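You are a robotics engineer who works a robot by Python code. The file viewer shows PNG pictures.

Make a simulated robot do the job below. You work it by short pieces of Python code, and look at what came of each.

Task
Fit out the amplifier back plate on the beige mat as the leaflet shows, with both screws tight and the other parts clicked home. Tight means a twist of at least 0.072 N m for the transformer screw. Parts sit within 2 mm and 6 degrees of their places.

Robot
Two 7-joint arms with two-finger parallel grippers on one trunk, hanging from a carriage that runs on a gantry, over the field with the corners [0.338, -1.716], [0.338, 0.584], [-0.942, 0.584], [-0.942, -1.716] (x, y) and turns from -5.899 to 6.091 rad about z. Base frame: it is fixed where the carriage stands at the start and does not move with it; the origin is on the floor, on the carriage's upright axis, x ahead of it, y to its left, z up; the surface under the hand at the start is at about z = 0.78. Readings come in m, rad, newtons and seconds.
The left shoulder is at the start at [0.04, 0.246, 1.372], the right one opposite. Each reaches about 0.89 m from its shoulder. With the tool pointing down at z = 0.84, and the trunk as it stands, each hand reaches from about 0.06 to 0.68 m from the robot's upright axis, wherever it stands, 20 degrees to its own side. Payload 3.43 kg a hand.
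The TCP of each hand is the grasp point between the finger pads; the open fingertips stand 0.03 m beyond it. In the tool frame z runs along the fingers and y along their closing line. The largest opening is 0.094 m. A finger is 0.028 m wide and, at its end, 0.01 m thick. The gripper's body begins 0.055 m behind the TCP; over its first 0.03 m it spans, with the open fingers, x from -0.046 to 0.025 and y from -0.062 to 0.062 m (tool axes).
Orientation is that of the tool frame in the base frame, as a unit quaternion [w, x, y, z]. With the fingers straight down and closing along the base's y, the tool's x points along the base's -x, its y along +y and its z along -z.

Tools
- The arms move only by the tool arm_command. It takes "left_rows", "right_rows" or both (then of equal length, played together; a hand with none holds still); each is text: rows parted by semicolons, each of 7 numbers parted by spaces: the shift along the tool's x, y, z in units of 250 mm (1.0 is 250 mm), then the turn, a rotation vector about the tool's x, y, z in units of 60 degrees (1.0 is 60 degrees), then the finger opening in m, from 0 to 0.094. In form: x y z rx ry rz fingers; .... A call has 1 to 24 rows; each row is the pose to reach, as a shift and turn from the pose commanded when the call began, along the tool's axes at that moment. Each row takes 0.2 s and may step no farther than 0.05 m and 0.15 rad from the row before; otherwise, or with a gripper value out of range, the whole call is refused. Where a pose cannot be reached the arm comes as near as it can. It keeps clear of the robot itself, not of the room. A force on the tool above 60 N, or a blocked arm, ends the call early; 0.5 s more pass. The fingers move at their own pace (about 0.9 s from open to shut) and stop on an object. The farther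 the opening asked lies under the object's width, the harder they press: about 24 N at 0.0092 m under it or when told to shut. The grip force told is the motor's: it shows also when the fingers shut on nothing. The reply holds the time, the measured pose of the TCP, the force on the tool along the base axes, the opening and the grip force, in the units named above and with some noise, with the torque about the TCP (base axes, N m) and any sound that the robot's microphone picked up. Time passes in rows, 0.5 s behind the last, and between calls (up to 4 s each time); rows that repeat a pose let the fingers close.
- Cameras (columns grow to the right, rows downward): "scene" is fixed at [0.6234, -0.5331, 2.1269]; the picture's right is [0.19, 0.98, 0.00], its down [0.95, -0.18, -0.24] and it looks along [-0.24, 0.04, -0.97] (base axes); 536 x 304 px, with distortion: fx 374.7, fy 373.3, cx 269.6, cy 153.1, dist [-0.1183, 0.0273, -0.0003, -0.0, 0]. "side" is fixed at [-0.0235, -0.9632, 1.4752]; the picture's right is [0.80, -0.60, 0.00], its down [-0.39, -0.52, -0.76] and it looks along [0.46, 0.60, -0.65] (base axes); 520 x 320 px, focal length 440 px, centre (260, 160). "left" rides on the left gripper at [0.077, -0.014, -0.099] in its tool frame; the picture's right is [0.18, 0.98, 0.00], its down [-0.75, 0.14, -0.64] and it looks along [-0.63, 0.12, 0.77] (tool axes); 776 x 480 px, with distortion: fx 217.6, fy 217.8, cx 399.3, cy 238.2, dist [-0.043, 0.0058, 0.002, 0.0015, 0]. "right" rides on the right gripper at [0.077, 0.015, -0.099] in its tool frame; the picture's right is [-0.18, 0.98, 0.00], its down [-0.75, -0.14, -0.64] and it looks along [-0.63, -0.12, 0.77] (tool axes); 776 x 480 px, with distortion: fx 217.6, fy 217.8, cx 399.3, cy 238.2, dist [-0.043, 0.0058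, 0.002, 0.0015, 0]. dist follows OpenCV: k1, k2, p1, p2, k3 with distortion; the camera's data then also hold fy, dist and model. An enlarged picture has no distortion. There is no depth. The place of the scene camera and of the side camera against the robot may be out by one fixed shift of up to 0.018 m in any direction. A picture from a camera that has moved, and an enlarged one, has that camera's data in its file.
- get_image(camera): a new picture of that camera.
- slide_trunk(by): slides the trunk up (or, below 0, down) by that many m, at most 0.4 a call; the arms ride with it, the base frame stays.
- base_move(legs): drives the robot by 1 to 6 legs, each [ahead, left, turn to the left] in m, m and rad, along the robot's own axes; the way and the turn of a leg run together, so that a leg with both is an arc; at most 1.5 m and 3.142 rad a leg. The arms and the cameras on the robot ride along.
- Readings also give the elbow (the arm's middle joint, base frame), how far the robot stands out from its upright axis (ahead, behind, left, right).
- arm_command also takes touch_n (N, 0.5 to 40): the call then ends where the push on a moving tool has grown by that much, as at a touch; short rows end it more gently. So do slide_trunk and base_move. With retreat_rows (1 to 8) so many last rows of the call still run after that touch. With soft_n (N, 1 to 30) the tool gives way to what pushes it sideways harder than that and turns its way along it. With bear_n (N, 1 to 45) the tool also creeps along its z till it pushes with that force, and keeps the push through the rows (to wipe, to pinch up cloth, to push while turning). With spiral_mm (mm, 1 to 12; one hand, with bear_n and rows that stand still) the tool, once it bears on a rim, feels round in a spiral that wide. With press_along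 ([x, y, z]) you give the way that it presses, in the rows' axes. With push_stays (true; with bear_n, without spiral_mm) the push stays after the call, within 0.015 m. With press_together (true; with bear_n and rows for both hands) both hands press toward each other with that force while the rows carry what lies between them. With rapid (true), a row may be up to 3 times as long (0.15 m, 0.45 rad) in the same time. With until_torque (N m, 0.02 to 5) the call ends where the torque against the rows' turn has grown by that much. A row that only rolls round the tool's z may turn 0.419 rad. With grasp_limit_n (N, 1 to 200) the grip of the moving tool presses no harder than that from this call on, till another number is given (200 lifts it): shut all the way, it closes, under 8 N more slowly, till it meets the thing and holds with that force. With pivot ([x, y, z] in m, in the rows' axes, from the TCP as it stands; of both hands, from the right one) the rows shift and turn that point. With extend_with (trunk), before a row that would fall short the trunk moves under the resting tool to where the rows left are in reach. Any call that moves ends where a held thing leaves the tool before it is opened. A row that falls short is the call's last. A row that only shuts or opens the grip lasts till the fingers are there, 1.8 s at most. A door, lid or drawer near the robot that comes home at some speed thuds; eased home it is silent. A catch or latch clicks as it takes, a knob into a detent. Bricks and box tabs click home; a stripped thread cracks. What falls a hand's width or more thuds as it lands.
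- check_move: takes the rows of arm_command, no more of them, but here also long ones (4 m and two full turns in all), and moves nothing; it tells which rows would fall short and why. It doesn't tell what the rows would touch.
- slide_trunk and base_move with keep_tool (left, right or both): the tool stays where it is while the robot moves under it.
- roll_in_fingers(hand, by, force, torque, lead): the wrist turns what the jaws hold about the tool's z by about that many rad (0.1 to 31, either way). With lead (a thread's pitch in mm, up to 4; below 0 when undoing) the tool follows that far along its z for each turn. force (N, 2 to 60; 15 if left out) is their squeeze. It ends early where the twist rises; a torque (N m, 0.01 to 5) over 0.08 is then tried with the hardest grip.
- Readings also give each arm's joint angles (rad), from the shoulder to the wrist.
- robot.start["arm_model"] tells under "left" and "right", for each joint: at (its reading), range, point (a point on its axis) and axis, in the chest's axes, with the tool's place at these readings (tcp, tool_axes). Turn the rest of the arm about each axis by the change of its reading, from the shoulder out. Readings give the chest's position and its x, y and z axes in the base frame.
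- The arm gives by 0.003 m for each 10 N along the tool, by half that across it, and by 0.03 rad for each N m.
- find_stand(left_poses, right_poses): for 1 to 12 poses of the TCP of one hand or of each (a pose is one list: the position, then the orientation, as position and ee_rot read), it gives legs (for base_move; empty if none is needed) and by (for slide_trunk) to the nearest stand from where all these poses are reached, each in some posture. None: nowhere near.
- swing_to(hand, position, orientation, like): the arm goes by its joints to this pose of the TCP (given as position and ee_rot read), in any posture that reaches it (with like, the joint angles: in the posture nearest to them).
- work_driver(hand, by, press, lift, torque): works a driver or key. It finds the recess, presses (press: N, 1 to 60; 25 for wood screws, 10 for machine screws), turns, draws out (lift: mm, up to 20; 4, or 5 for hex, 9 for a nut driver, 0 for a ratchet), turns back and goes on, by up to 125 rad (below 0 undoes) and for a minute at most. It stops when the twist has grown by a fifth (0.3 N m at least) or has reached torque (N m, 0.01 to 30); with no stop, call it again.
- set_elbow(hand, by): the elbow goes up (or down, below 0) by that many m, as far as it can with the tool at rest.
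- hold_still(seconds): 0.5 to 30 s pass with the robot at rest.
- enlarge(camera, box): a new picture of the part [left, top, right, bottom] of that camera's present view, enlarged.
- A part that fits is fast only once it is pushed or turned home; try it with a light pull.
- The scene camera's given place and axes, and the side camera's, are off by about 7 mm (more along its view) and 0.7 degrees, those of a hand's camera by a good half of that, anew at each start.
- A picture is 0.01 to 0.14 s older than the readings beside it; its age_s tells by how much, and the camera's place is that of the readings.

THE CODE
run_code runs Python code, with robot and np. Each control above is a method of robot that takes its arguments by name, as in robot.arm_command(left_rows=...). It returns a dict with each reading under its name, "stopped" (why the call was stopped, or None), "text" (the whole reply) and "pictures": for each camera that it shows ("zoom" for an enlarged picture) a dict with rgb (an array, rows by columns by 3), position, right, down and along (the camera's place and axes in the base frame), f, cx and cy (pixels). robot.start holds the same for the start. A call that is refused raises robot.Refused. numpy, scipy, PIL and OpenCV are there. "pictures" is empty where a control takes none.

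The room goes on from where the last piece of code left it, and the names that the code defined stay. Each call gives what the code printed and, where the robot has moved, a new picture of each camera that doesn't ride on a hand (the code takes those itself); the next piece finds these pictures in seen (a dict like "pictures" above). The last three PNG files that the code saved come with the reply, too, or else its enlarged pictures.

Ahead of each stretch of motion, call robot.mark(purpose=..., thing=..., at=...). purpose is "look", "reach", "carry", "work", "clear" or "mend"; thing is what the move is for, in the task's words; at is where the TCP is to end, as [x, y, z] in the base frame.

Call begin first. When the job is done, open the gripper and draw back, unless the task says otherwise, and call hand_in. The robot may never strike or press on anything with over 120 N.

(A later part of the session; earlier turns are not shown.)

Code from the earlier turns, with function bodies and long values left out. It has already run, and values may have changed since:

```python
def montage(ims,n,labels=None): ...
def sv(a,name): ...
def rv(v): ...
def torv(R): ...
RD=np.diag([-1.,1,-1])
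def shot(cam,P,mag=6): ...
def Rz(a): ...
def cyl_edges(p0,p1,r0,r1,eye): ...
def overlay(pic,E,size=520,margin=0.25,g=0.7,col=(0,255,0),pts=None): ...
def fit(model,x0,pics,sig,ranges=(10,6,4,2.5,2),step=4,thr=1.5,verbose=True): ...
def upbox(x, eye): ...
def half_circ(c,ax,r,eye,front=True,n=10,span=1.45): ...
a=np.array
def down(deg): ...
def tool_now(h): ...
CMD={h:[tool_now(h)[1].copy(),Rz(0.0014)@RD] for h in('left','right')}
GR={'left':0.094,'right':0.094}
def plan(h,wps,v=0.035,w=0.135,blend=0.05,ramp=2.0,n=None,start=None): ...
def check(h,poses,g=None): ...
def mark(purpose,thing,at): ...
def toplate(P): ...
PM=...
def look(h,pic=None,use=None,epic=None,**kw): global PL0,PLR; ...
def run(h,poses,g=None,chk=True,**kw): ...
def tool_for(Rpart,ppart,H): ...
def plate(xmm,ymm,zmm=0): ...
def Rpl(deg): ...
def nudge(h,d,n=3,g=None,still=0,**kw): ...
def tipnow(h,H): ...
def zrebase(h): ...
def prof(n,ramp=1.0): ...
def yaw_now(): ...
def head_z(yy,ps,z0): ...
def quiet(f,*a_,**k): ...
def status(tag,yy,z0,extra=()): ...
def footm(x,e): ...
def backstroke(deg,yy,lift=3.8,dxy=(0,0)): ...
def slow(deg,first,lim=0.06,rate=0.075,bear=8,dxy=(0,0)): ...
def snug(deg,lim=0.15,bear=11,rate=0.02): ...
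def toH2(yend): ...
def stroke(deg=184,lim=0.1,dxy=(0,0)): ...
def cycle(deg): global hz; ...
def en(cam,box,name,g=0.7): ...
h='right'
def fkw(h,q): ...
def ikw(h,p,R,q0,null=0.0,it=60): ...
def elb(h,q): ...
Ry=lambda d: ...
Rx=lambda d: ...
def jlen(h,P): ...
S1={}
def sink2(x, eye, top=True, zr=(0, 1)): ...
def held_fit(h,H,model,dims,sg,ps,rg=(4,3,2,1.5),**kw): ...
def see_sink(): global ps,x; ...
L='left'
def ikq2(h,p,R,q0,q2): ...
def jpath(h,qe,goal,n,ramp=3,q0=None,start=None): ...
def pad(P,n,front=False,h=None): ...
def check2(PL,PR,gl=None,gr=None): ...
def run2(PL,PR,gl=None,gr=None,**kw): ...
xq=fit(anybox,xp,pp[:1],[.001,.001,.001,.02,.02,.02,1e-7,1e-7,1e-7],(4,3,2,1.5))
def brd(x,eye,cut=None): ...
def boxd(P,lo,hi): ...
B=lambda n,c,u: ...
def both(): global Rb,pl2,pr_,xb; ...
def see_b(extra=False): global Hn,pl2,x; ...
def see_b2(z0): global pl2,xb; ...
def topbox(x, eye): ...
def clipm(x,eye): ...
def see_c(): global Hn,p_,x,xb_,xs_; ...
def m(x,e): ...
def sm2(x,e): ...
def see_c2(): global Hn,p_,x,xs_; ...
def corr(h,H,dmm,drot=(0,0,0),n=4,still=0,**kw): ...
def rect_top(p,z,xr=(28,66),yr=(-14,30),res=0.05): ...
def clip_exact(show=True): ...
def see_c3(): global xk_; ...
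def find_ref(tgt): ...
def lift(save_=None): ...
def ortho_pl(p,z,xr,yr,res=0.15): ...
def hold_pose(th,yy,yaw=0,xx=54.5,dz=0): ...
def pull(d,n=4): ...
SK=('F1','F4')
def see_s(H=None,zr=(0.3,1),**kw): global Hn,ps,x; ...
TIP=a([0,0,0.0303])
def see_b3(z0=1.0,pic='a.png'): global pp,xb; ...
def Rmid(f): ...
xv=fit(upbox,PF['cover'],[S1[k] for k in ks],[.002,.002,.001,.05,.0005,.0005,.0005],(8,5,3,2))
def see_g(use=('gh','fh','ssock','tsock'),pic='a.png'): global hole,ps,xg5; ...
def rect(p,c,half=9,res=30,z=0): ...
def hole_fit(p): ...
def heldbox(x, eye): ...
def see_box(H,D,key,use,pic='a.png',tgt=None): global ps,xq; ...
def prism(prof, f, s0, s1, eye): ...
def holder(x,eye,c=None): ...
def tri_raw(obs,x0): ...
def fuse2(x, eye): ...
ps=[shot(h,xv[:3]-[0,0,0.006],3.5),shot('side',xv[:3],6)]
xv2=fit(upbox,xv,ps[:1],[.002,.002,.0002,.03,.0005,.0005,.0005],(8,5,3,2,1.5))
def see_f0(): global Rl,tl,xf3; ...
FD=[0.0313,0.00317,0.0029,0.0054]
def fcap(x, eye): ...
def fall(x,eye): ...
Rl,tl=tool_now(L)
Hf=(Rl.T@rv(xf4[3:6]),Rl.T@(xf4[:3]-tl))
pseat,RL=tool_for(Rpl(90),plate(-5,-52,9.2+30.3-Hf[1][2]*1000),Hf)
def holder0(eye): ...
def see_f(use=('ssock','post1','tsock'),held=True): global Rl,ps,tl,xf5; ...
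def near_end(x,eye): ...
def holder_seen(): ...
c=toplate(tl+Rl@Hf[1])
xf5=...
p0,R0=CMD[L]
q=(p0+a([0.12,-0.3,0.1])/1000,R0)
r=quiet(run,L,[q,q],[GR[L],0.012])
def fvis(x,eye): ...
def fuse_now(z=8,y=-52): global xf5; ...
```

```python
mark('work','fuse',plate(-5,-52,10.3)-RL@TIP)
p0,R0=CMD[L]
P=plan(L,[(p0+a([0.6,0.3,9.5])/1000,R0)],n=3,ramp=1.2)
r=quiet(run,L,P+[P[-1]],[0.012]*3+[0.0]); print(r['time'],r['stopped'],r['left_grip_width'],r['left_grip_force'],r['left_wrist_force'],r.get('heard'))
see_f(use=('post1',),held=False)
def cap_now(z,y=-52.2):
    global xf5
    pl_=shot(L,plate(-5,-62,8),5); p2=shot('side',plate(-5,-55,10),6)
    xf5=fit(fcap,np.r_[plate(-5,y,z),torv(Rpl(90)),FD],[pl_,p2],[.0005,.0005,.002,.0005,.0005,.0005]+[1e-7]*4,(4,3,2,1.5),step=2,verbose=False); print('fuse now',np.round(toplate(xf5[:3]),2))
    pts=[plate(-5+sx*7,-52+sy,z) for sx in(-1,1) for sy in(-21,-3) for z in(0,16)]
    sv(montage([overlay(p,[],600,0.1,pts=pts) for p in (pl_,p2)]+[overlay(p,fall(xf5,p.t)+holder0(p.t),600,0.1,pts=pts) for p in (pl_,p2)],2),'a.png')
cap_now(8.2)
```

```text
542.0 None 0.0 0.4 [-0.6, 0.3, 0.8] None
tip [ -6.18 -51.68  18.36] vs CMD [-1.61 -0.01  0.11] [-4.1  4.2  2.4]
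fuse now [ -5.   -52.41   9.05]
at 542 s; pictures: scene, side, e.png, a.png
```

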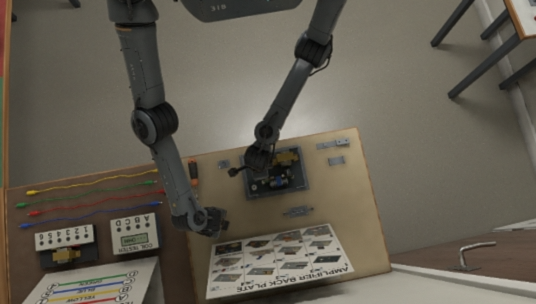

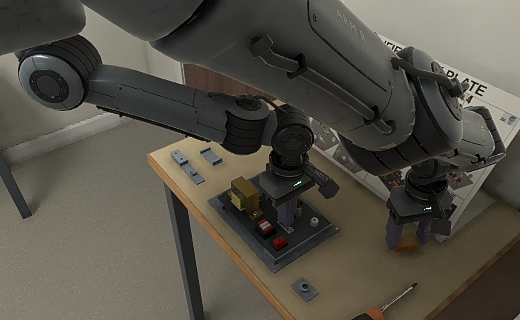

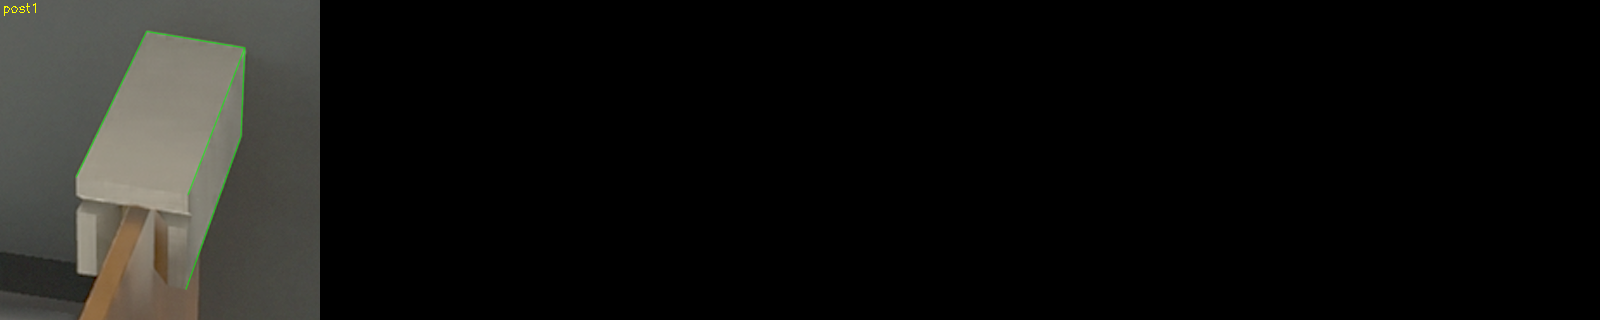

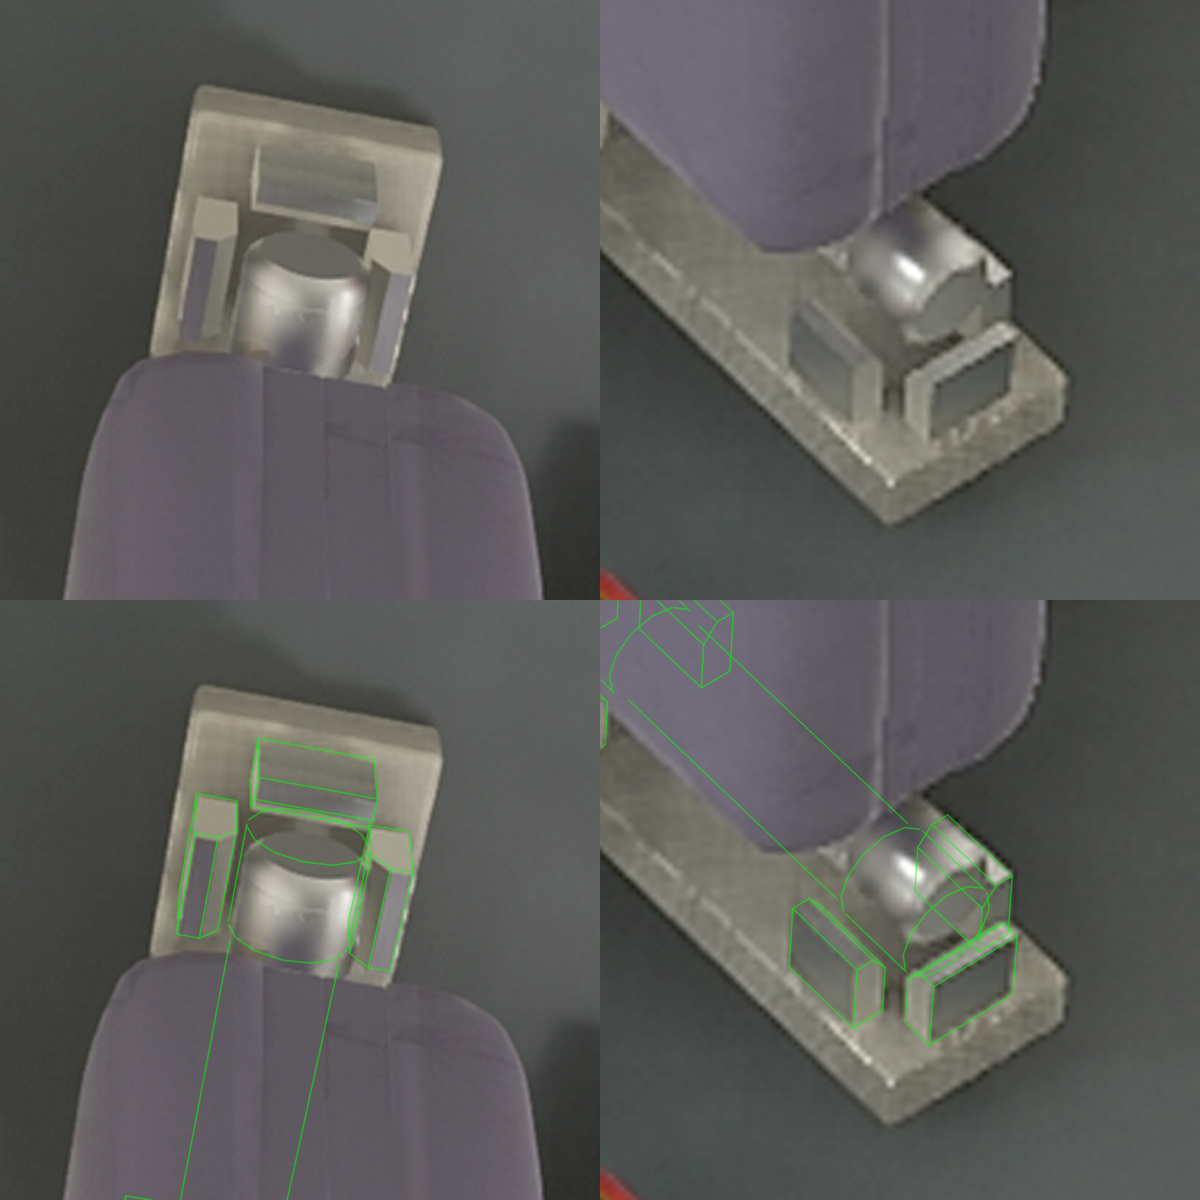

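```python
r=nudge(L,[-0.4,0.2,-10.0],n=7,touch_n=12)
see_f(use=('post1',),held=False)
cap_now(tipnow(L,TIP)[2]-3.4)
```

```text
stopped: None | time: 543.7 | left_position: [0.3597, -0.5331, 0.8369] | left_ee_rot: [0.003, 0.709, -0.706, 0.001] | left_wrist_force: [-1.3, 0.8, 5.2] | left_wrist_torque: [0.05, 0.01, -0.04] | left_grip_width: 0.0 | left_grip_force: 0.4 | left_joint angles: [0.145, -0.162, -0.672, 1.127, 0.124, -1.339, 2.143] | left_elbow: [0.0919, -0.3146, 1.1404] | left joints allow a turn about the tool's z of: [6.283, 0.0] | chest position: [-0.0204, -0.4885, 1.4642]
tip [ -4.73 -51.08  11.56] vs CMD [0.24 0.41 3.3 ] [-5.   4.4  2.7]
fuse now [ -5.05 -52.37   8.88]
at 544 s; pictures: scene, side, e.png, a.png
```

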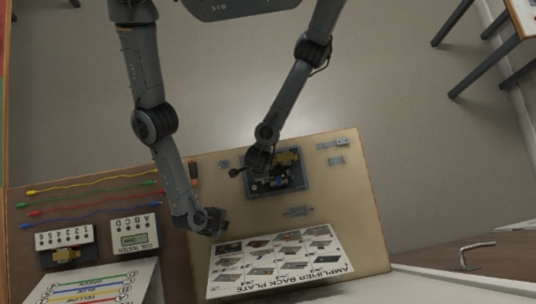

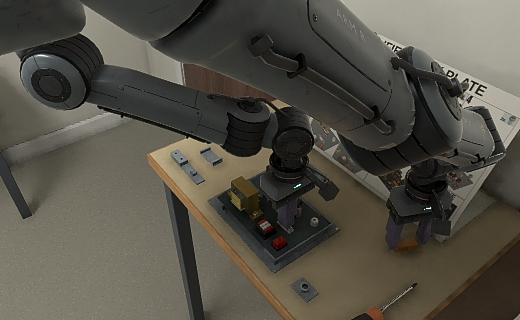

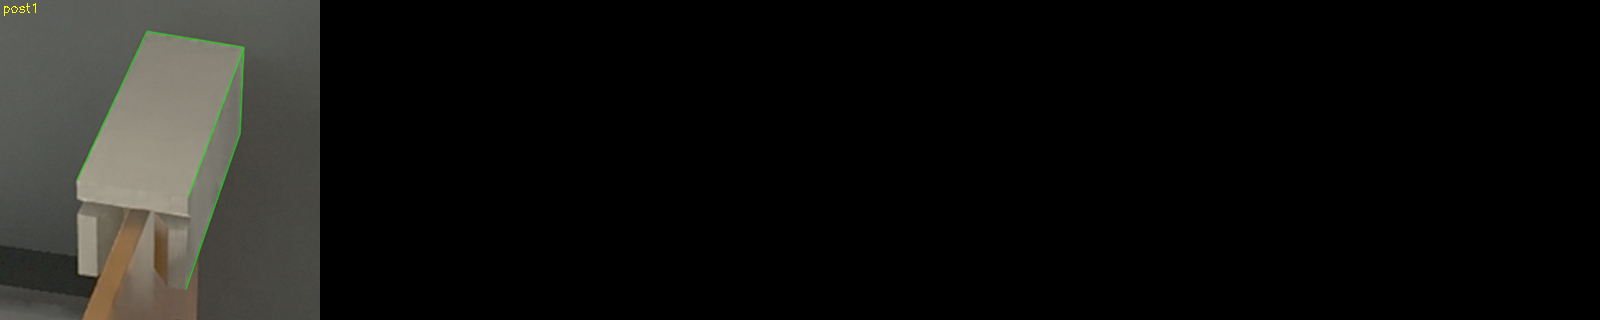

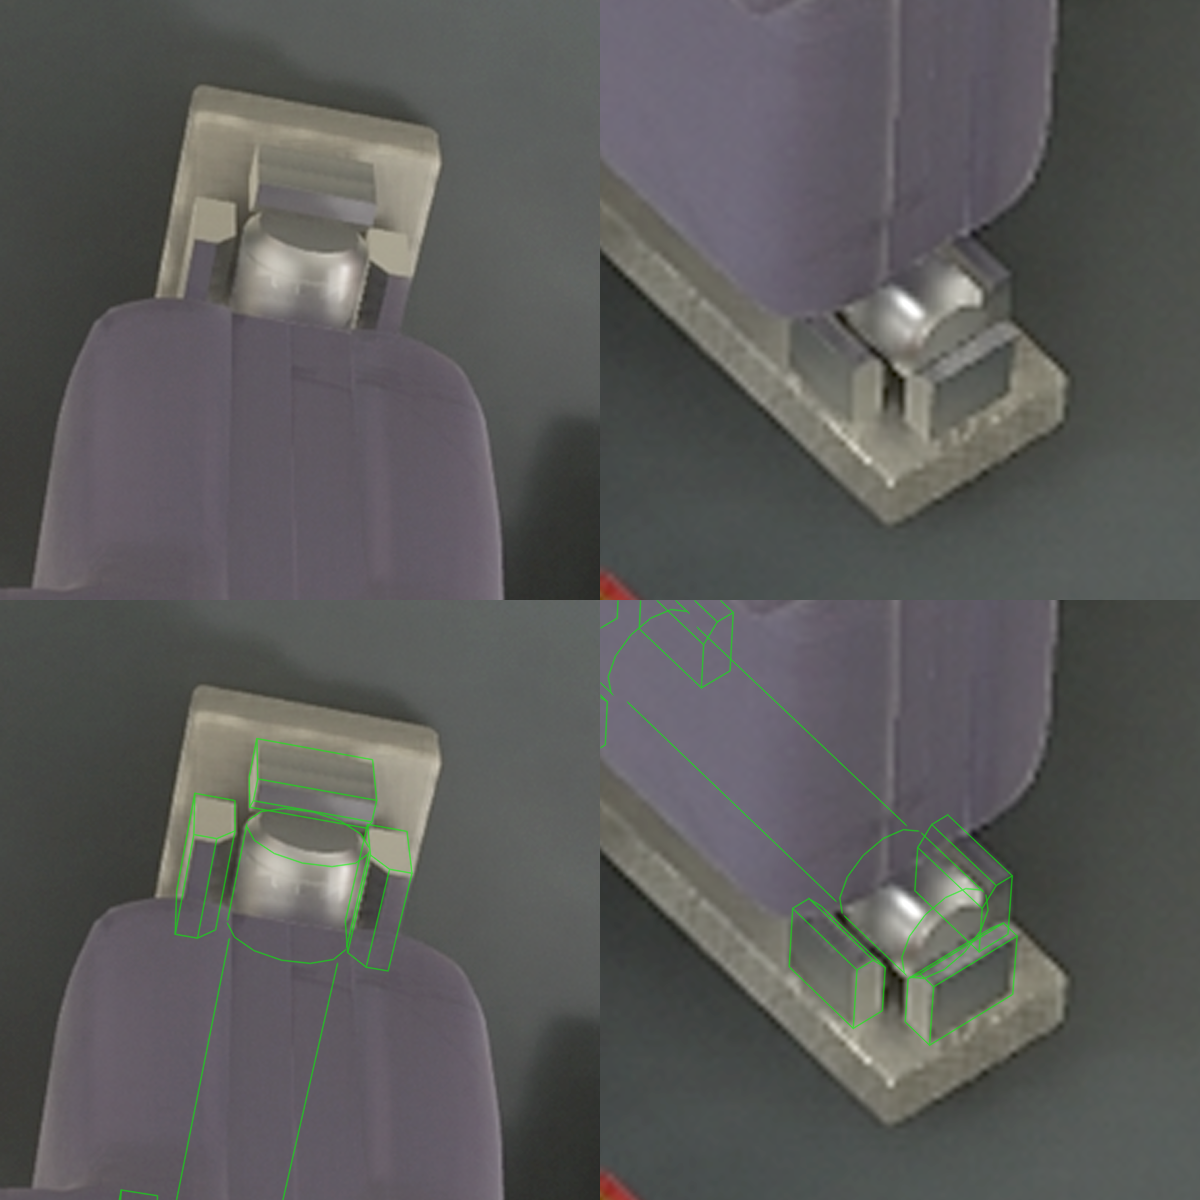

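```python
r=nudge(L,[-0.1,-0.2,-3.6],n=4,touch_n=12)
see_f(use=('post1',),held=False)
cap_now(7.2)
```

```text
stopped: None | time: 544.6 | left_position: [0.3608, -0.5321, 0.8357] | left_ee_rot: [0.003, 0.709, -0.706, 0.001] | left_wrist_force: [-2.2, 2.3, 9.9] | left_wrist_torque: [0.05, 0.02, 0.05] | left_grip_width: 0.0 | left_grip_force: 0.4 | left_joint angles: [0.148, -0.166, -0.672, 1.115, 0.126, -1.332, 2.143] | left_elbow: [0.095, -0.3172, 1.1416] | left joints allow a turn about the tool's z of: [6.283, 0.0] | chest position: [-0.0203, -0.4884, 1.4643] | heard: snap
tip [ -4.27 -51.14   9.16] vs CMD [0.8  0.5  4.51] [-3.4  4.7  3.7]
fuse now [ -5.16 -52.32   6.38]
at 545 s; pictures: scene, side, e.png, a.png
```

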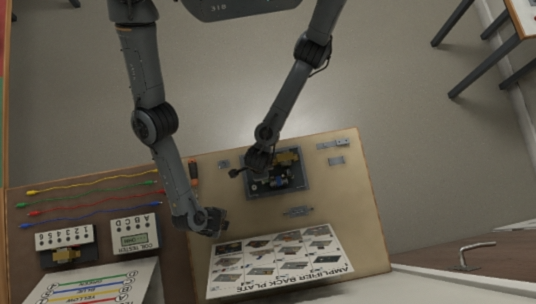

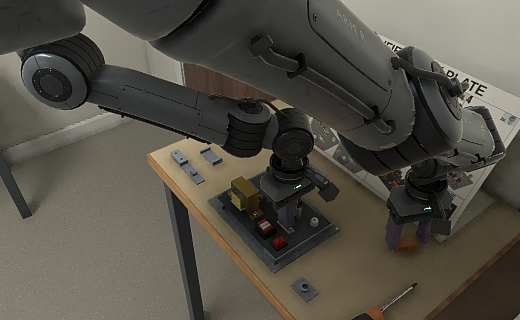

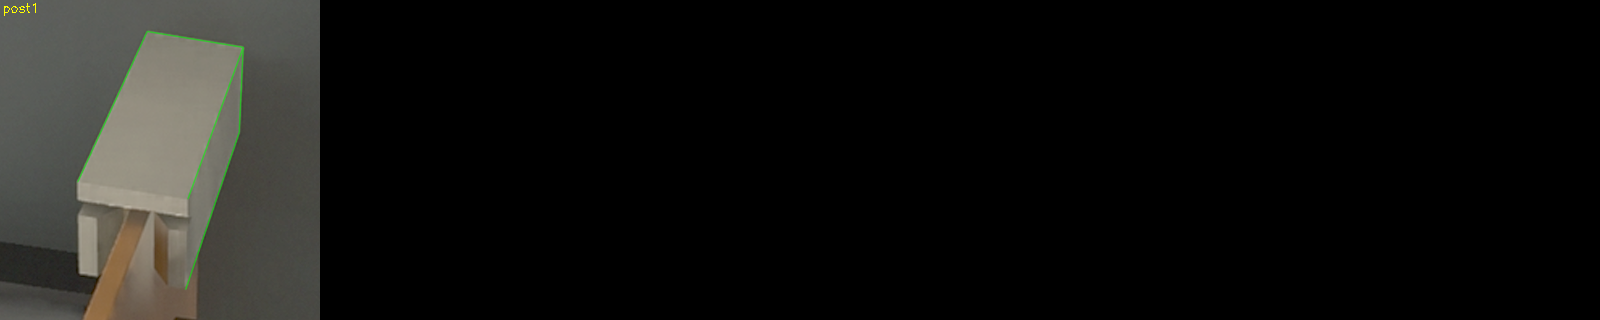

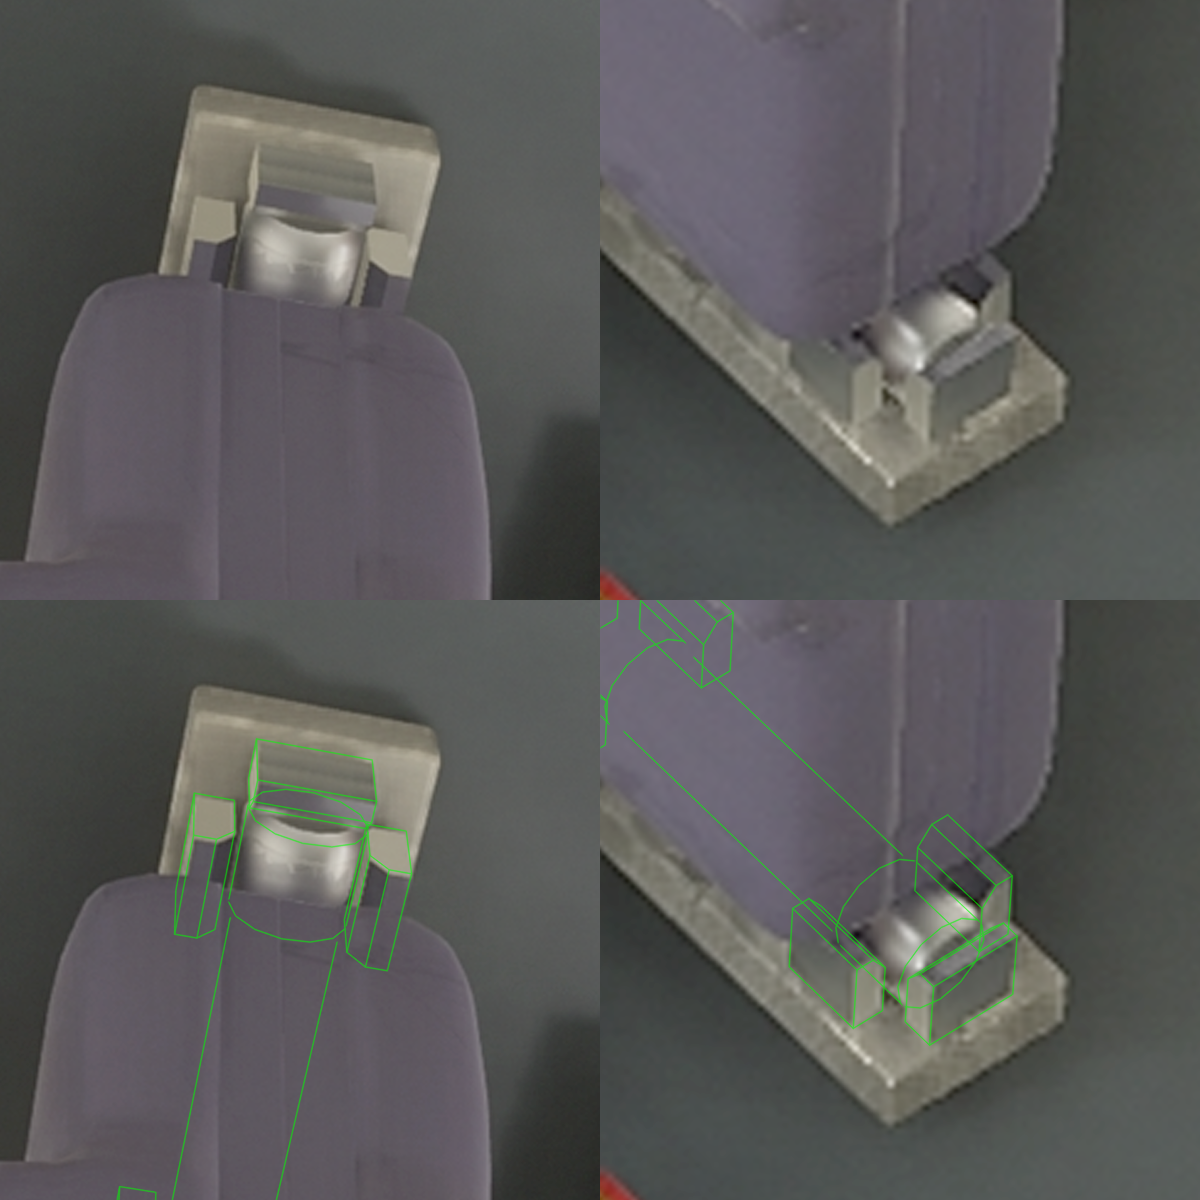

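```python
v=look(h,skip=SK)
pc_=shot(h,xv[:3]-[0,0,0.006],3.5); pcs=shot('side',xv[:3],6)
xv2=fit(upbox,xv2,[pc_,S1['cover','side'],S1['cover','right2'],S1['cover','scene']],[.002,.002,.0003,.03,.0005,.0005,.0005],(4,3,2,1.5))
VD=list(xv2[4:7])
xv3=fit(upbox,xv2,[pc_],[.002,.002,.00005,.03]+[1e-7]*3,(4,3,2,1.5))
Rt,tt=tool_now(h); t=tt+Rt@TIP; d=(xv3[:3]-t)*1000; vs=(tt-CMD[h][0])*1000; print('cover - tip',np.round(d,2),'vs',np.round(vs,2))
dc=d+vs-a([-0.3,0.4,0.3])-[0,0,8]; print('cmd step',np.round(dc,2))
pLend=a([0.40,-0.26,0.95]); RLend=down(54)
p0,R0=CMD[L]
PL=plan(L,[(p0+[0,0.002,0.085],R0),(a([0.375,-0.43,0.94]),down(78)),(pLend,RLend)],v=0.034,w=0.14,blend=0.04,ramp=2.5)
print(len(PL),[np.round(toplate(p+R@TIP),1).tolist() for p,R in PL])
PR=plan(h,[(CMD[h][0]+dc/1000,down(np.degrees(xv3[3])+90))],n=5,ramp=1.5); PR=pad(PR,len(PL),True,h)
mark('clear','fuse',pLend)
r=run2(PL,PR,[0.0]*4+[0.06]*(len(PL)-4),0.054,grasp_limit_n=200)
v=look(h,skip=SK)
pc_=shot(h,xv[:3]-[0,0,0.006],3.5)
xv3=fit(upbox,xv3,[pc_],[.002,.002,.00005,.03]+[1e-7]*3,(4,3,2,1.5))
Rt,tt=tool_now(h); t=tt+Rt@TIP; print('cover - tip',np.round((xv3[:3]-t)*1000,2),np.round(Rt.T@(xv3[:3]-t)*1000,2))
pp=[shot('side',plate(-5,-52,8),6),shot('scene',plate(-5,-52,8),6)]
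xf6=np.r_[plate(-5.05,-52.1,7.1),torv(Rpl(90)),FD]
sv(montage([overlay(pc_,upbox(xv3,pc_.t),600,0.3)]+[overlay(p,fall(xf6,p.t),600,0.3) for p in pp]+[overlay(pp[0],[],600,0.3,pts=[plate(-5,-70,7),plate(-5,-34,7)])],2),'a.png')
```

```text
right {'G3': [-0.75, 0.68], 'G4': [-0.78, 0.74]}
pnp d [ 0.06 -0.29  0.31  0.05 -0.13 -0.37] sd [0.82 0.86 0.79 0.27 0.21 0.27] res {'G3': 0.2, 'G4': 0.3}
tool [ 0.5184 -0.702   0.8288] plate [ 152.96 -221.14   33.51] rot vs down [ 0.0049 -0.0024  1.1292] | vs CMD [-1.72 -0.59  0.02] [5.2 0.6 1. ]
fit [ 0.5198 -0.7013  0.7932 -0.4454  0.0442  0.0186  0.0134] med 0.26 n 595
fit [ 0.5198 -0.7013  0.7932 -0.4454  0.0442  0.0186  0.0134] med 0.21 n 205
cover - tip [ 1.4   0.51 -5.37] vs [-1.72 -0.59  0.02]
cmd step [ -0.02  -0.48 -13.64]
13 [[-4.9, -51.4, 11.3], [-4.9, -50.9, 31.3], [-4.8, -49.0, 62.9], [-2.4, -31.4, 90.3], [2.0, -0.6, 101.7], [6.5, 31.6, 109.2], [11.2, 64.2, 114.4], [16.0, 97.1, 117.1], [20.8, 130.1, 119.1], [25.6, 163.1, 121.0], [30.2, 194.4, 122.8], [33.1, 214.1, 124.0], [34.1, 220.7, 124.4]]
stopped: None | time: 547.7 | left_position: [0.3997, -0.2604, 0.949] | left_ee_rot: [-0.002, -0.456, 0.89, -0.002] | left_wrist_force: [0.3, -0.6, 0.4] | left_wrist_torque: [0.01, -0.01, -0.05] | left_grip_width: 0.0596 | left_grip_force: 0.1 | left_joint angles: [-0.031, -0.047, 0.056, 1.73, -0.305, -1.703, 1.19] | left_elbow: [0.042, -0.2544, 1.1248] | right_position: [0.5206, -0.7038, 0.8147] | right_ee_rot: [0.0, -0.535, 0.845, 0.003] | right_wrist_force: [-0.6, -0.2, 0.1] | right_wrist_torque: [-0.01, -0.01, -0.01] | right_grip_width: 0.0541 | right_grip_force: 0.0 | right_joint angles: [0.812, 0.103, -0.871, 0.253, -0.826, -0.604, 0.061] | right_elbow: [0.2823, -0.7465, 1.2453] | left joints allow a turn about the tool's z of: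 [1.745, -2.967] | right joints allow a turn about the tool's z of: [5.236, -3.142] | chest position: [-0.0195, -0.4885, 1.4642]
right {}
pnp d [0. 0. 0. 0. 0. 0.] sd [0.9  0.9  0.9  0.45 0.45 0.45] res {}
tool [ 0.519  -0.7032  0.815 ] plate [ 153.53 -222.36   19.72] rot vs down [ 0.0068 -0.0013  1.129 ] | vs CMD [-1.13 -1.34 -0.12] [6.1 2.4 3.6]
fit [ 0.5198 -0.7015  0.7932 -0.4461  0.0442  0.0186  0.0134] med 0.21 n 217
cover - tip [0.82 1.56 8.42] [-1.8  -0.03 -8.41]
at 548 s; pictures: scene, side, a.png
```

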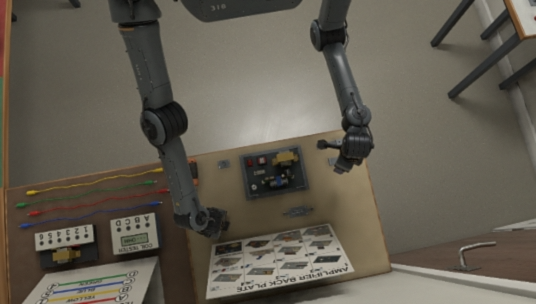

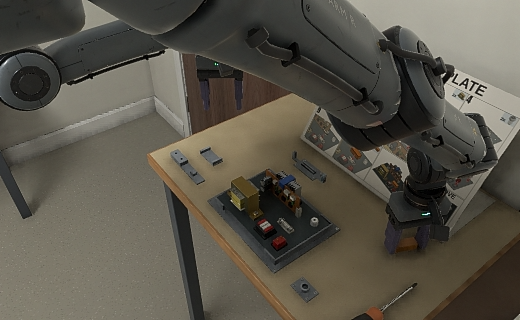

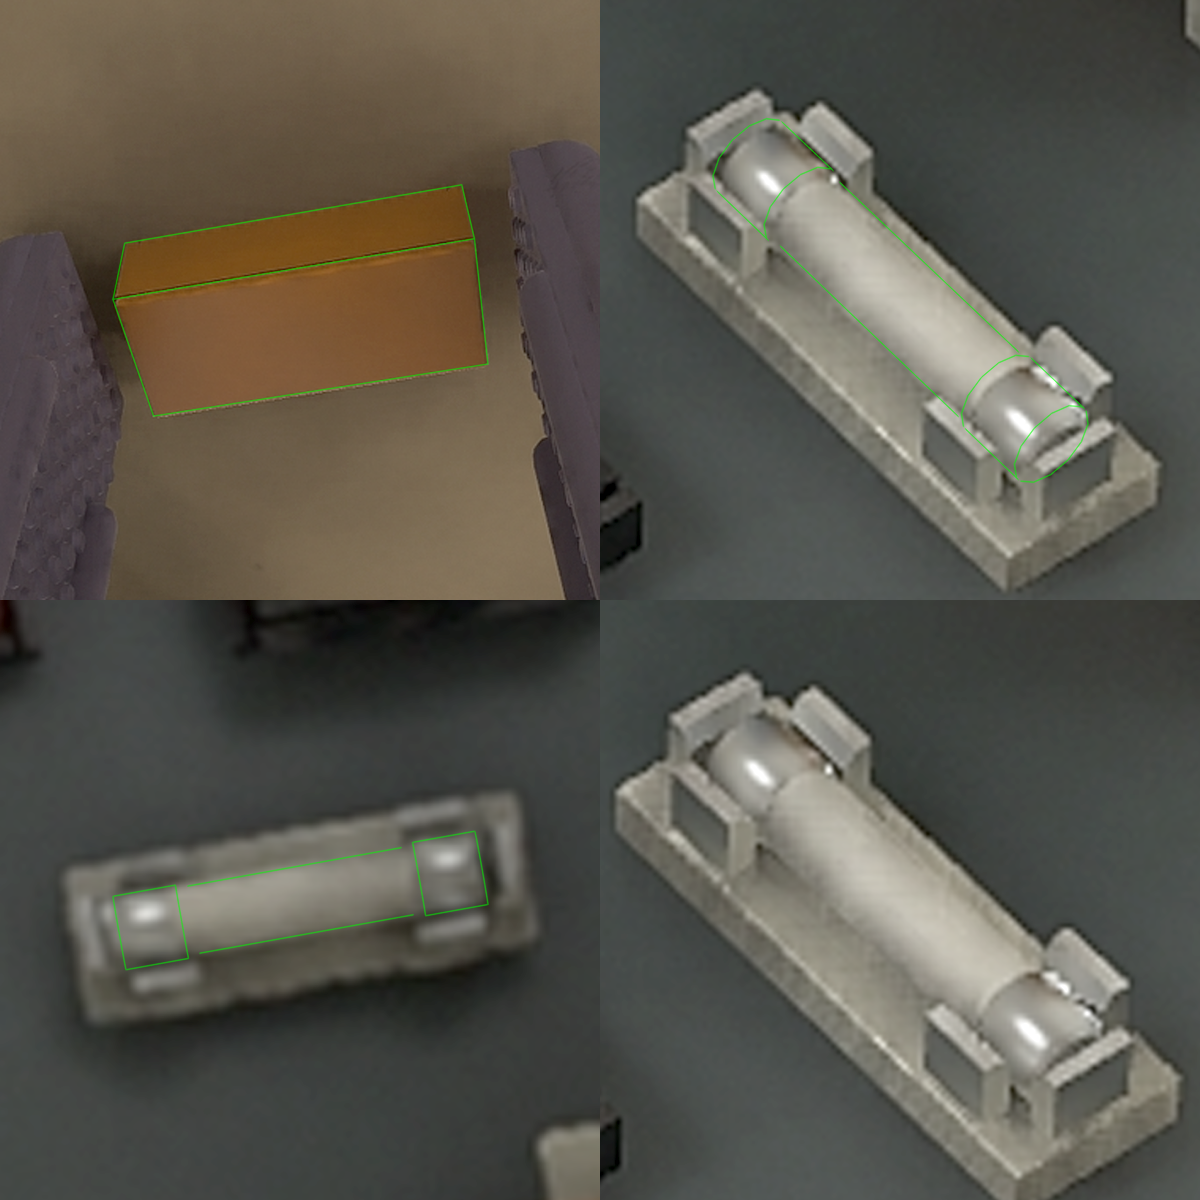

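```python
mark('reach','cover',CMD[h][0])
r=quiet(run,h,[tuple(CMD[h])],0.0); print(r['time'],r['right_grip_width'],r['right_grip_force'],r['right_wrist_force'],r.get('heard'))
v=look(h,skip=SK)
pc_=shot(h,xv[:3]-[0,0,0.006],3.5); pcs=shot('side',xv[:3],6)
Rt,tt=tool_now(h); t=tt+Rt@TIP; heldbox.Rt=Rt; heldbox.both=False; heldbox.back=0.8
Rp=Rz(np.arctan2(Rt[1,1],Rt[0,1])-np.pi)
xv4=fit(heldbox,np.r_[xv3[:3],torv(Rp),VD],[pc_],[.002,.002,.0001,.001,.001,.01]+[1e-7]*3,(5,3,2,1.5),step=2)
Hv=(Rt.T@rv(xv4[3:6]),Rt.T@(xv4[:3]-tt)); print(Hv)
sv(montage([overlay(p,topbox(xv4,p.t),700,0.2) for p in (pc_,pcs)],2),'a.png')
pseat,Rs_=tool_for(Rpl(-90),plate(-5.03,-51.95,VD[2]*1000),Hv); print(np.round(torv(Rs_@RD.T),4))
p0,R0=CMD[h]
P=plan(h,[(p0+[-0.004,0.004,0.045],Rz(-0.06)@R0),(pseat+[0.045,-0.075,0.042],Rz(0.4)@Rs_),(pseat+[0.001,-0.004,0.034],Rz(0.03)@Rs_),(pseat+[0,0,0.016],Rs_)],v=0.026,w=0.14,blend=0.02,ramp=2.5)
print(len(P),[np.round(toplate(p+R@Hv[1])-[0,0,13.4],1).tolist()+[int(np.degrees(torv(R@RD.T)[2]))] for p,R in P]); print(check(h,P))
```

```text
548.9 0.0434 24.3 [-1.4, -0.2, -0.3] None
right {}
pnp d [0. 0. 0. 0. 0. 0.] sd [0.9  0.9  0.9  0.45 0.45 0.45] res {}
tool [ 0.5189 -0.703   0.8149] plate [ 153.47 -222.15   19.62] rot vs down [ 0.0067 -0.0013  1.1294] | vs CMD [-1.19 -1.13 -0.22] [6.  2.4 4. ]
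fit [ 0.5196 -0.7013  0.7933 -0.0001  0.0001 -0.4487  0.0442  0.0186  0.0134] med 0.26 n 126
(array([[ 0.0073, -1.    , -0.0045],
       [-1.    , -0.0073,  0.0047],
       [-0.0047,  0.0045, -1.    ]]), array([-0.0017,  0.    ,  0.0217]))
[ 0.0047 -0.0045  0.0062]
14 [[155.0, -219.0, -10.3, 64], [153.7, -217.7, 4.4, 62], [147.6, -212.5, 25.7, 60], [129.9, -198.2, 32.1, 53], [110.8, -182.9, 34.2, 47], [91.7, -167.6, 36.3, 40], [72.6, -152.3, 38.4, 34], [53.5, -137.1, 40.5, 27], [36.4, -119.5, 40.9, 21], [23.0, -99.1, 38.9, 15], [10.0, -78.4, 36.6, 8], [-1.4, -59.9, 32.4, 2], [-4.8, -53.0, 20.8, 0], [-5.0, -52.0, 16.0, 0]]
every row is in reach
at 549 s; pictures: scene, side, a.png
```

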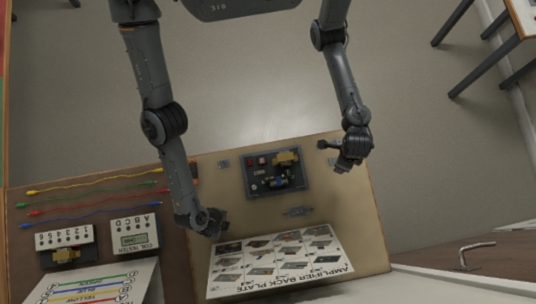

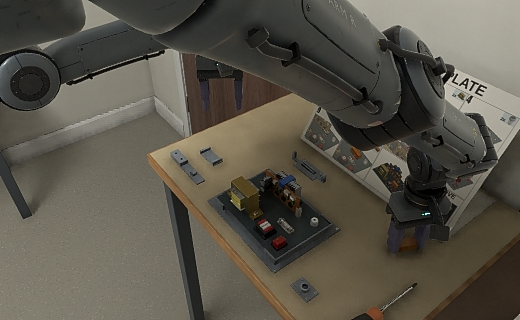

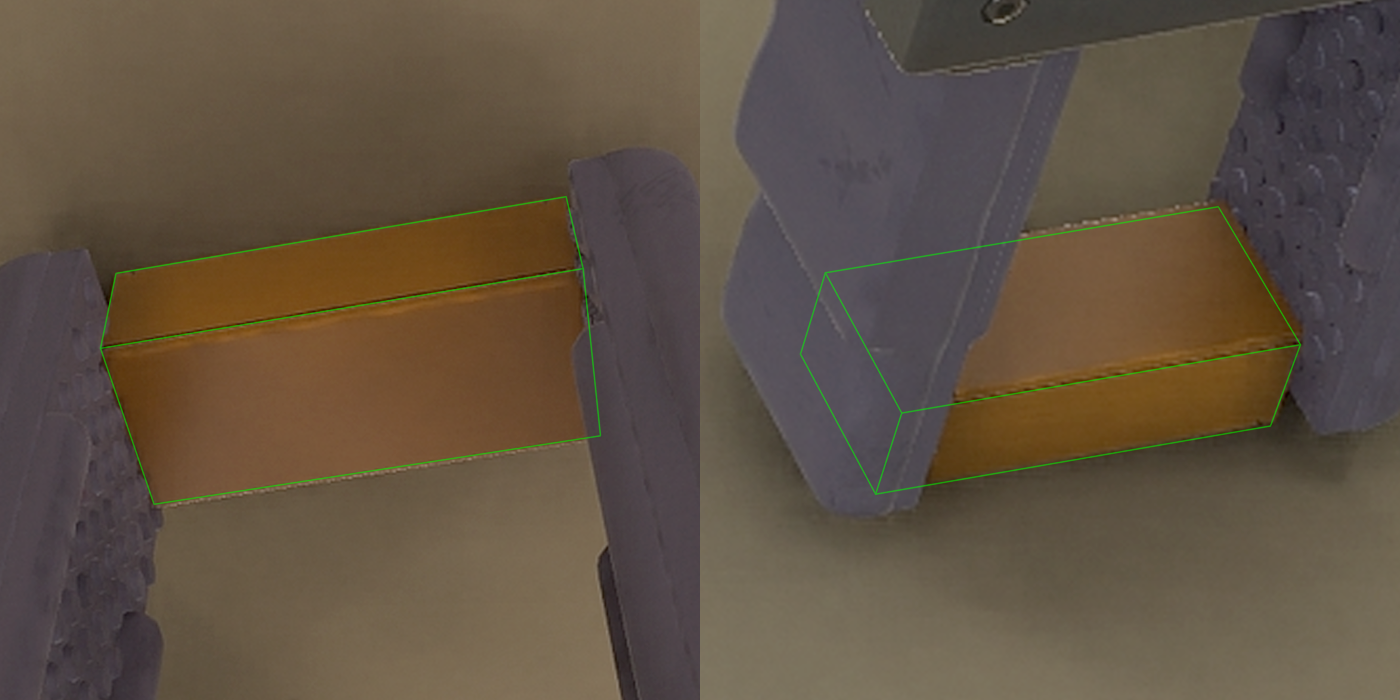

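```python
mark('carry','cover',pseat)
P=plan(h,[(p0+[-0.004,0.004,0.045],Rz(-0.06)@R0),(pseat+[0.032,-0.075,0.042],Rz(0.4)@Rs_),(pseat+[0.0,-0.004,0.034],Rz(0.03)@Rs_),(pseat+[0,-0.0005,0.017],Rs_)],v=0.026,w=0.14,blend=0.02,ramp=3)
r=run(h,P)
VD2=[0.0442,0.0182,0.0144]; Hv=(Hv[0],Hv[1]+[0.0001,0,-0.0007])
def base_front(x,eye):
    P0=a(x[:3]); Rr=Rpl(0)/1000; f=lambda *q: P0+Rz(x[3])@Rr@a(q)
    return [(f(-6.5,-18,0.3),f(-6.5,18,0.3))]+[(f(-5.7,s*19.5,3.7),f(base_front.x1,s*19.5,3.7)) for s in(-1,1)]
base_front.x1=-3
def see_v(use=('post1',)):
    global xq,ps,xbf
    v=quiet(look,h,use=use,skip=SK,epic='e.png'); Rt,tt=tool_now(h); heldbox.Rt=Rt; c=tt+Rt@Hv[1]
    ps=[shot(h,c-[0.003,0,0.014],3.6),shot('side',c-[0,0,0.012],6)]
    xq,Hn=held_fit(h,Hv,heldbox,VD2,[.001,.001,.00005,.001,.001,.005],ps[:1],(3,2,1.5),step=2,verbose=False)
    Rq=rv(xq[3:6]); xbf=fit(base_front,np.r_[plate(-5,-52,0),0],ps[:1],[.001,.001,1e-7,.003],(5,3,2,1.5),step=2,verbose=False)
    print('bottom',np.round(toplate(xq[:3]-Rq[:,2]*VD2[2]),2),'rot',np.round(torv(Rq@Rpl(-90).T)*1000,1),'holder seen',np.round(toplate(xbf[:3]),2),round(xbf[3]*1000,1),'tip',np.round(tipnow(h,TIP),2),'vs CMD',np.round((tt-CMD[h][0])*1000,2),np.round(torv(Rt@CMD[h][1].T)*1000,1))
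    E=topbox(xq,ps[0].t)+PM['fh'][1](ps[0].t)
    sv(montage([overlay(ps[0],E,750,0.12),overlay(ps[0],[],750,0.12,pts=[q_ for e in E if e is not None for q_ in e])],2),'a.png')
see_v(use=('ssock','tsock'))
```

```text
stopped: None | time: 552.4 | right_position: [0.3581, -0.5318, 0.8505] | right_ee_rot: [0.003, -0.004, 1.0, 0.003] | right_wrist_force: [0.4, 0.0, 1.2] | right_wrist_torque: [0.03, -0.04, -0.02] | right_grip_width: 0.0434 | right_grip_force: 23.7 | right_joint angles: [0.274, 0.133, -0.714, 1.257, -0.969, -1.232, 1.611] | right_elbow: [0.1359, -0.7615, 1.146] | right joints allow a turn about the tool's z of: [3.142, -6.109] | chest position: [-0.0196, -0.4885, 1.4642]
in hand [-1.8   0.05 20.95] d [-0.18  0.02 -0.02] [0.  0.1 0.2] | plate [ -5.13 -51.26  32.71]
bottom [ -5.08 -51.26  18.31] rot [ 0.1 -3.1  0.5] holder seen [ -5.11 -51.98   0.  ] -0.4 tip [ -6.86 -51.28  23.34] vs CMD [-0.24  1.17  1.56] [ 0.2 -3.2  0.6]
at 552 s; pictures: scene, side, e.png, a.png
```

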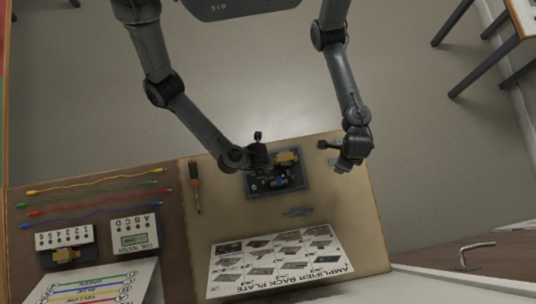

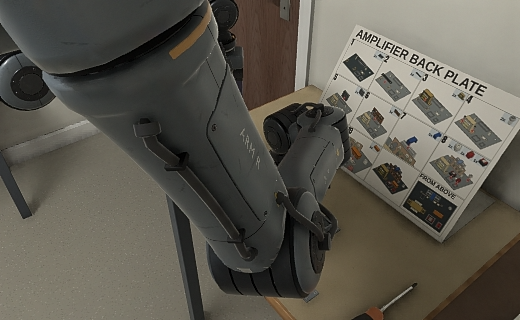

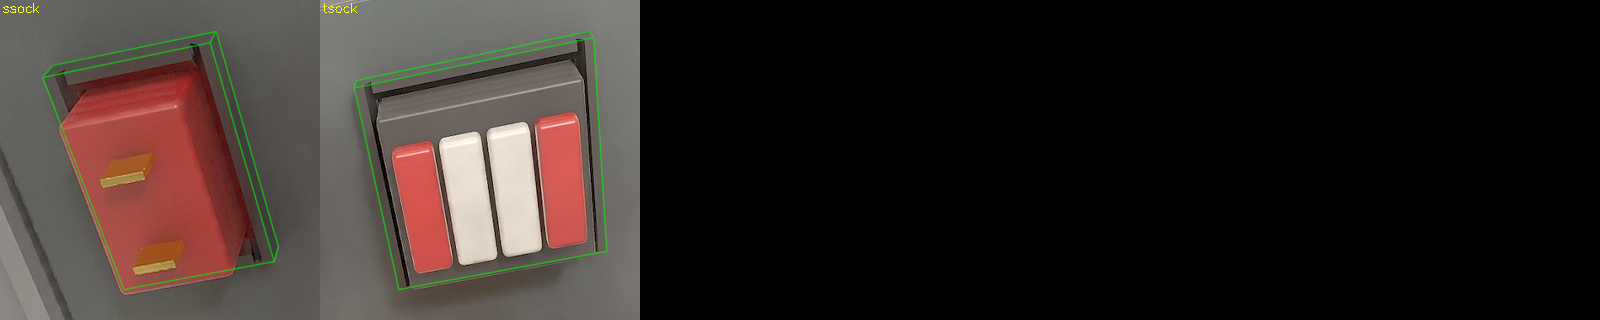

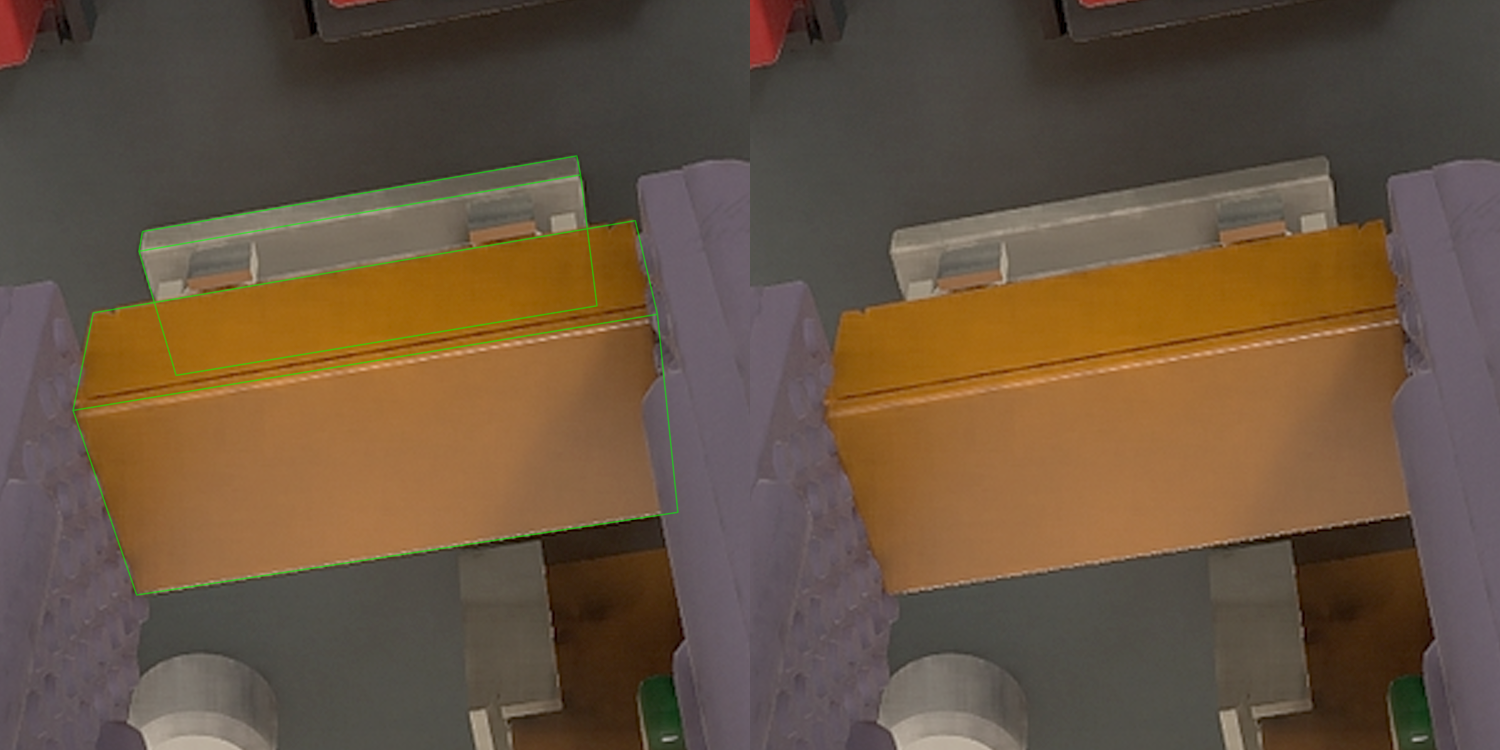

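```python
r=quiet(nudge,h,[-0.3,-0.55,-11.8],n=5,touch_n=3); print(r['stopped'],r['right_wrist_force'],r.get('heard'))
base_front.x1=-5.0
see_v(use=('ssock','tsock'))
```

```text
None [0.7, 0.5, -0.9] None
in hand [-1.71 -0.02 20.94] d [-0.09 -0.05 -0.04] [0.  0.2 0.1] | plate [ -6.27 -53.51  20.  ]
bottom [ -6.25 -53.49   5.6 ] rot [ 1.9 -1.7  1.8] holder seen [ -6.04 -52.21  -0.  ] 1.3 tip [ -7.92 -53.45  10.62] vs CMD [-0.97 -0.51  0.64] [ 1.9 -1.8  1.9]
at 554 s; pictures: scene, side, e.png, a.png
```

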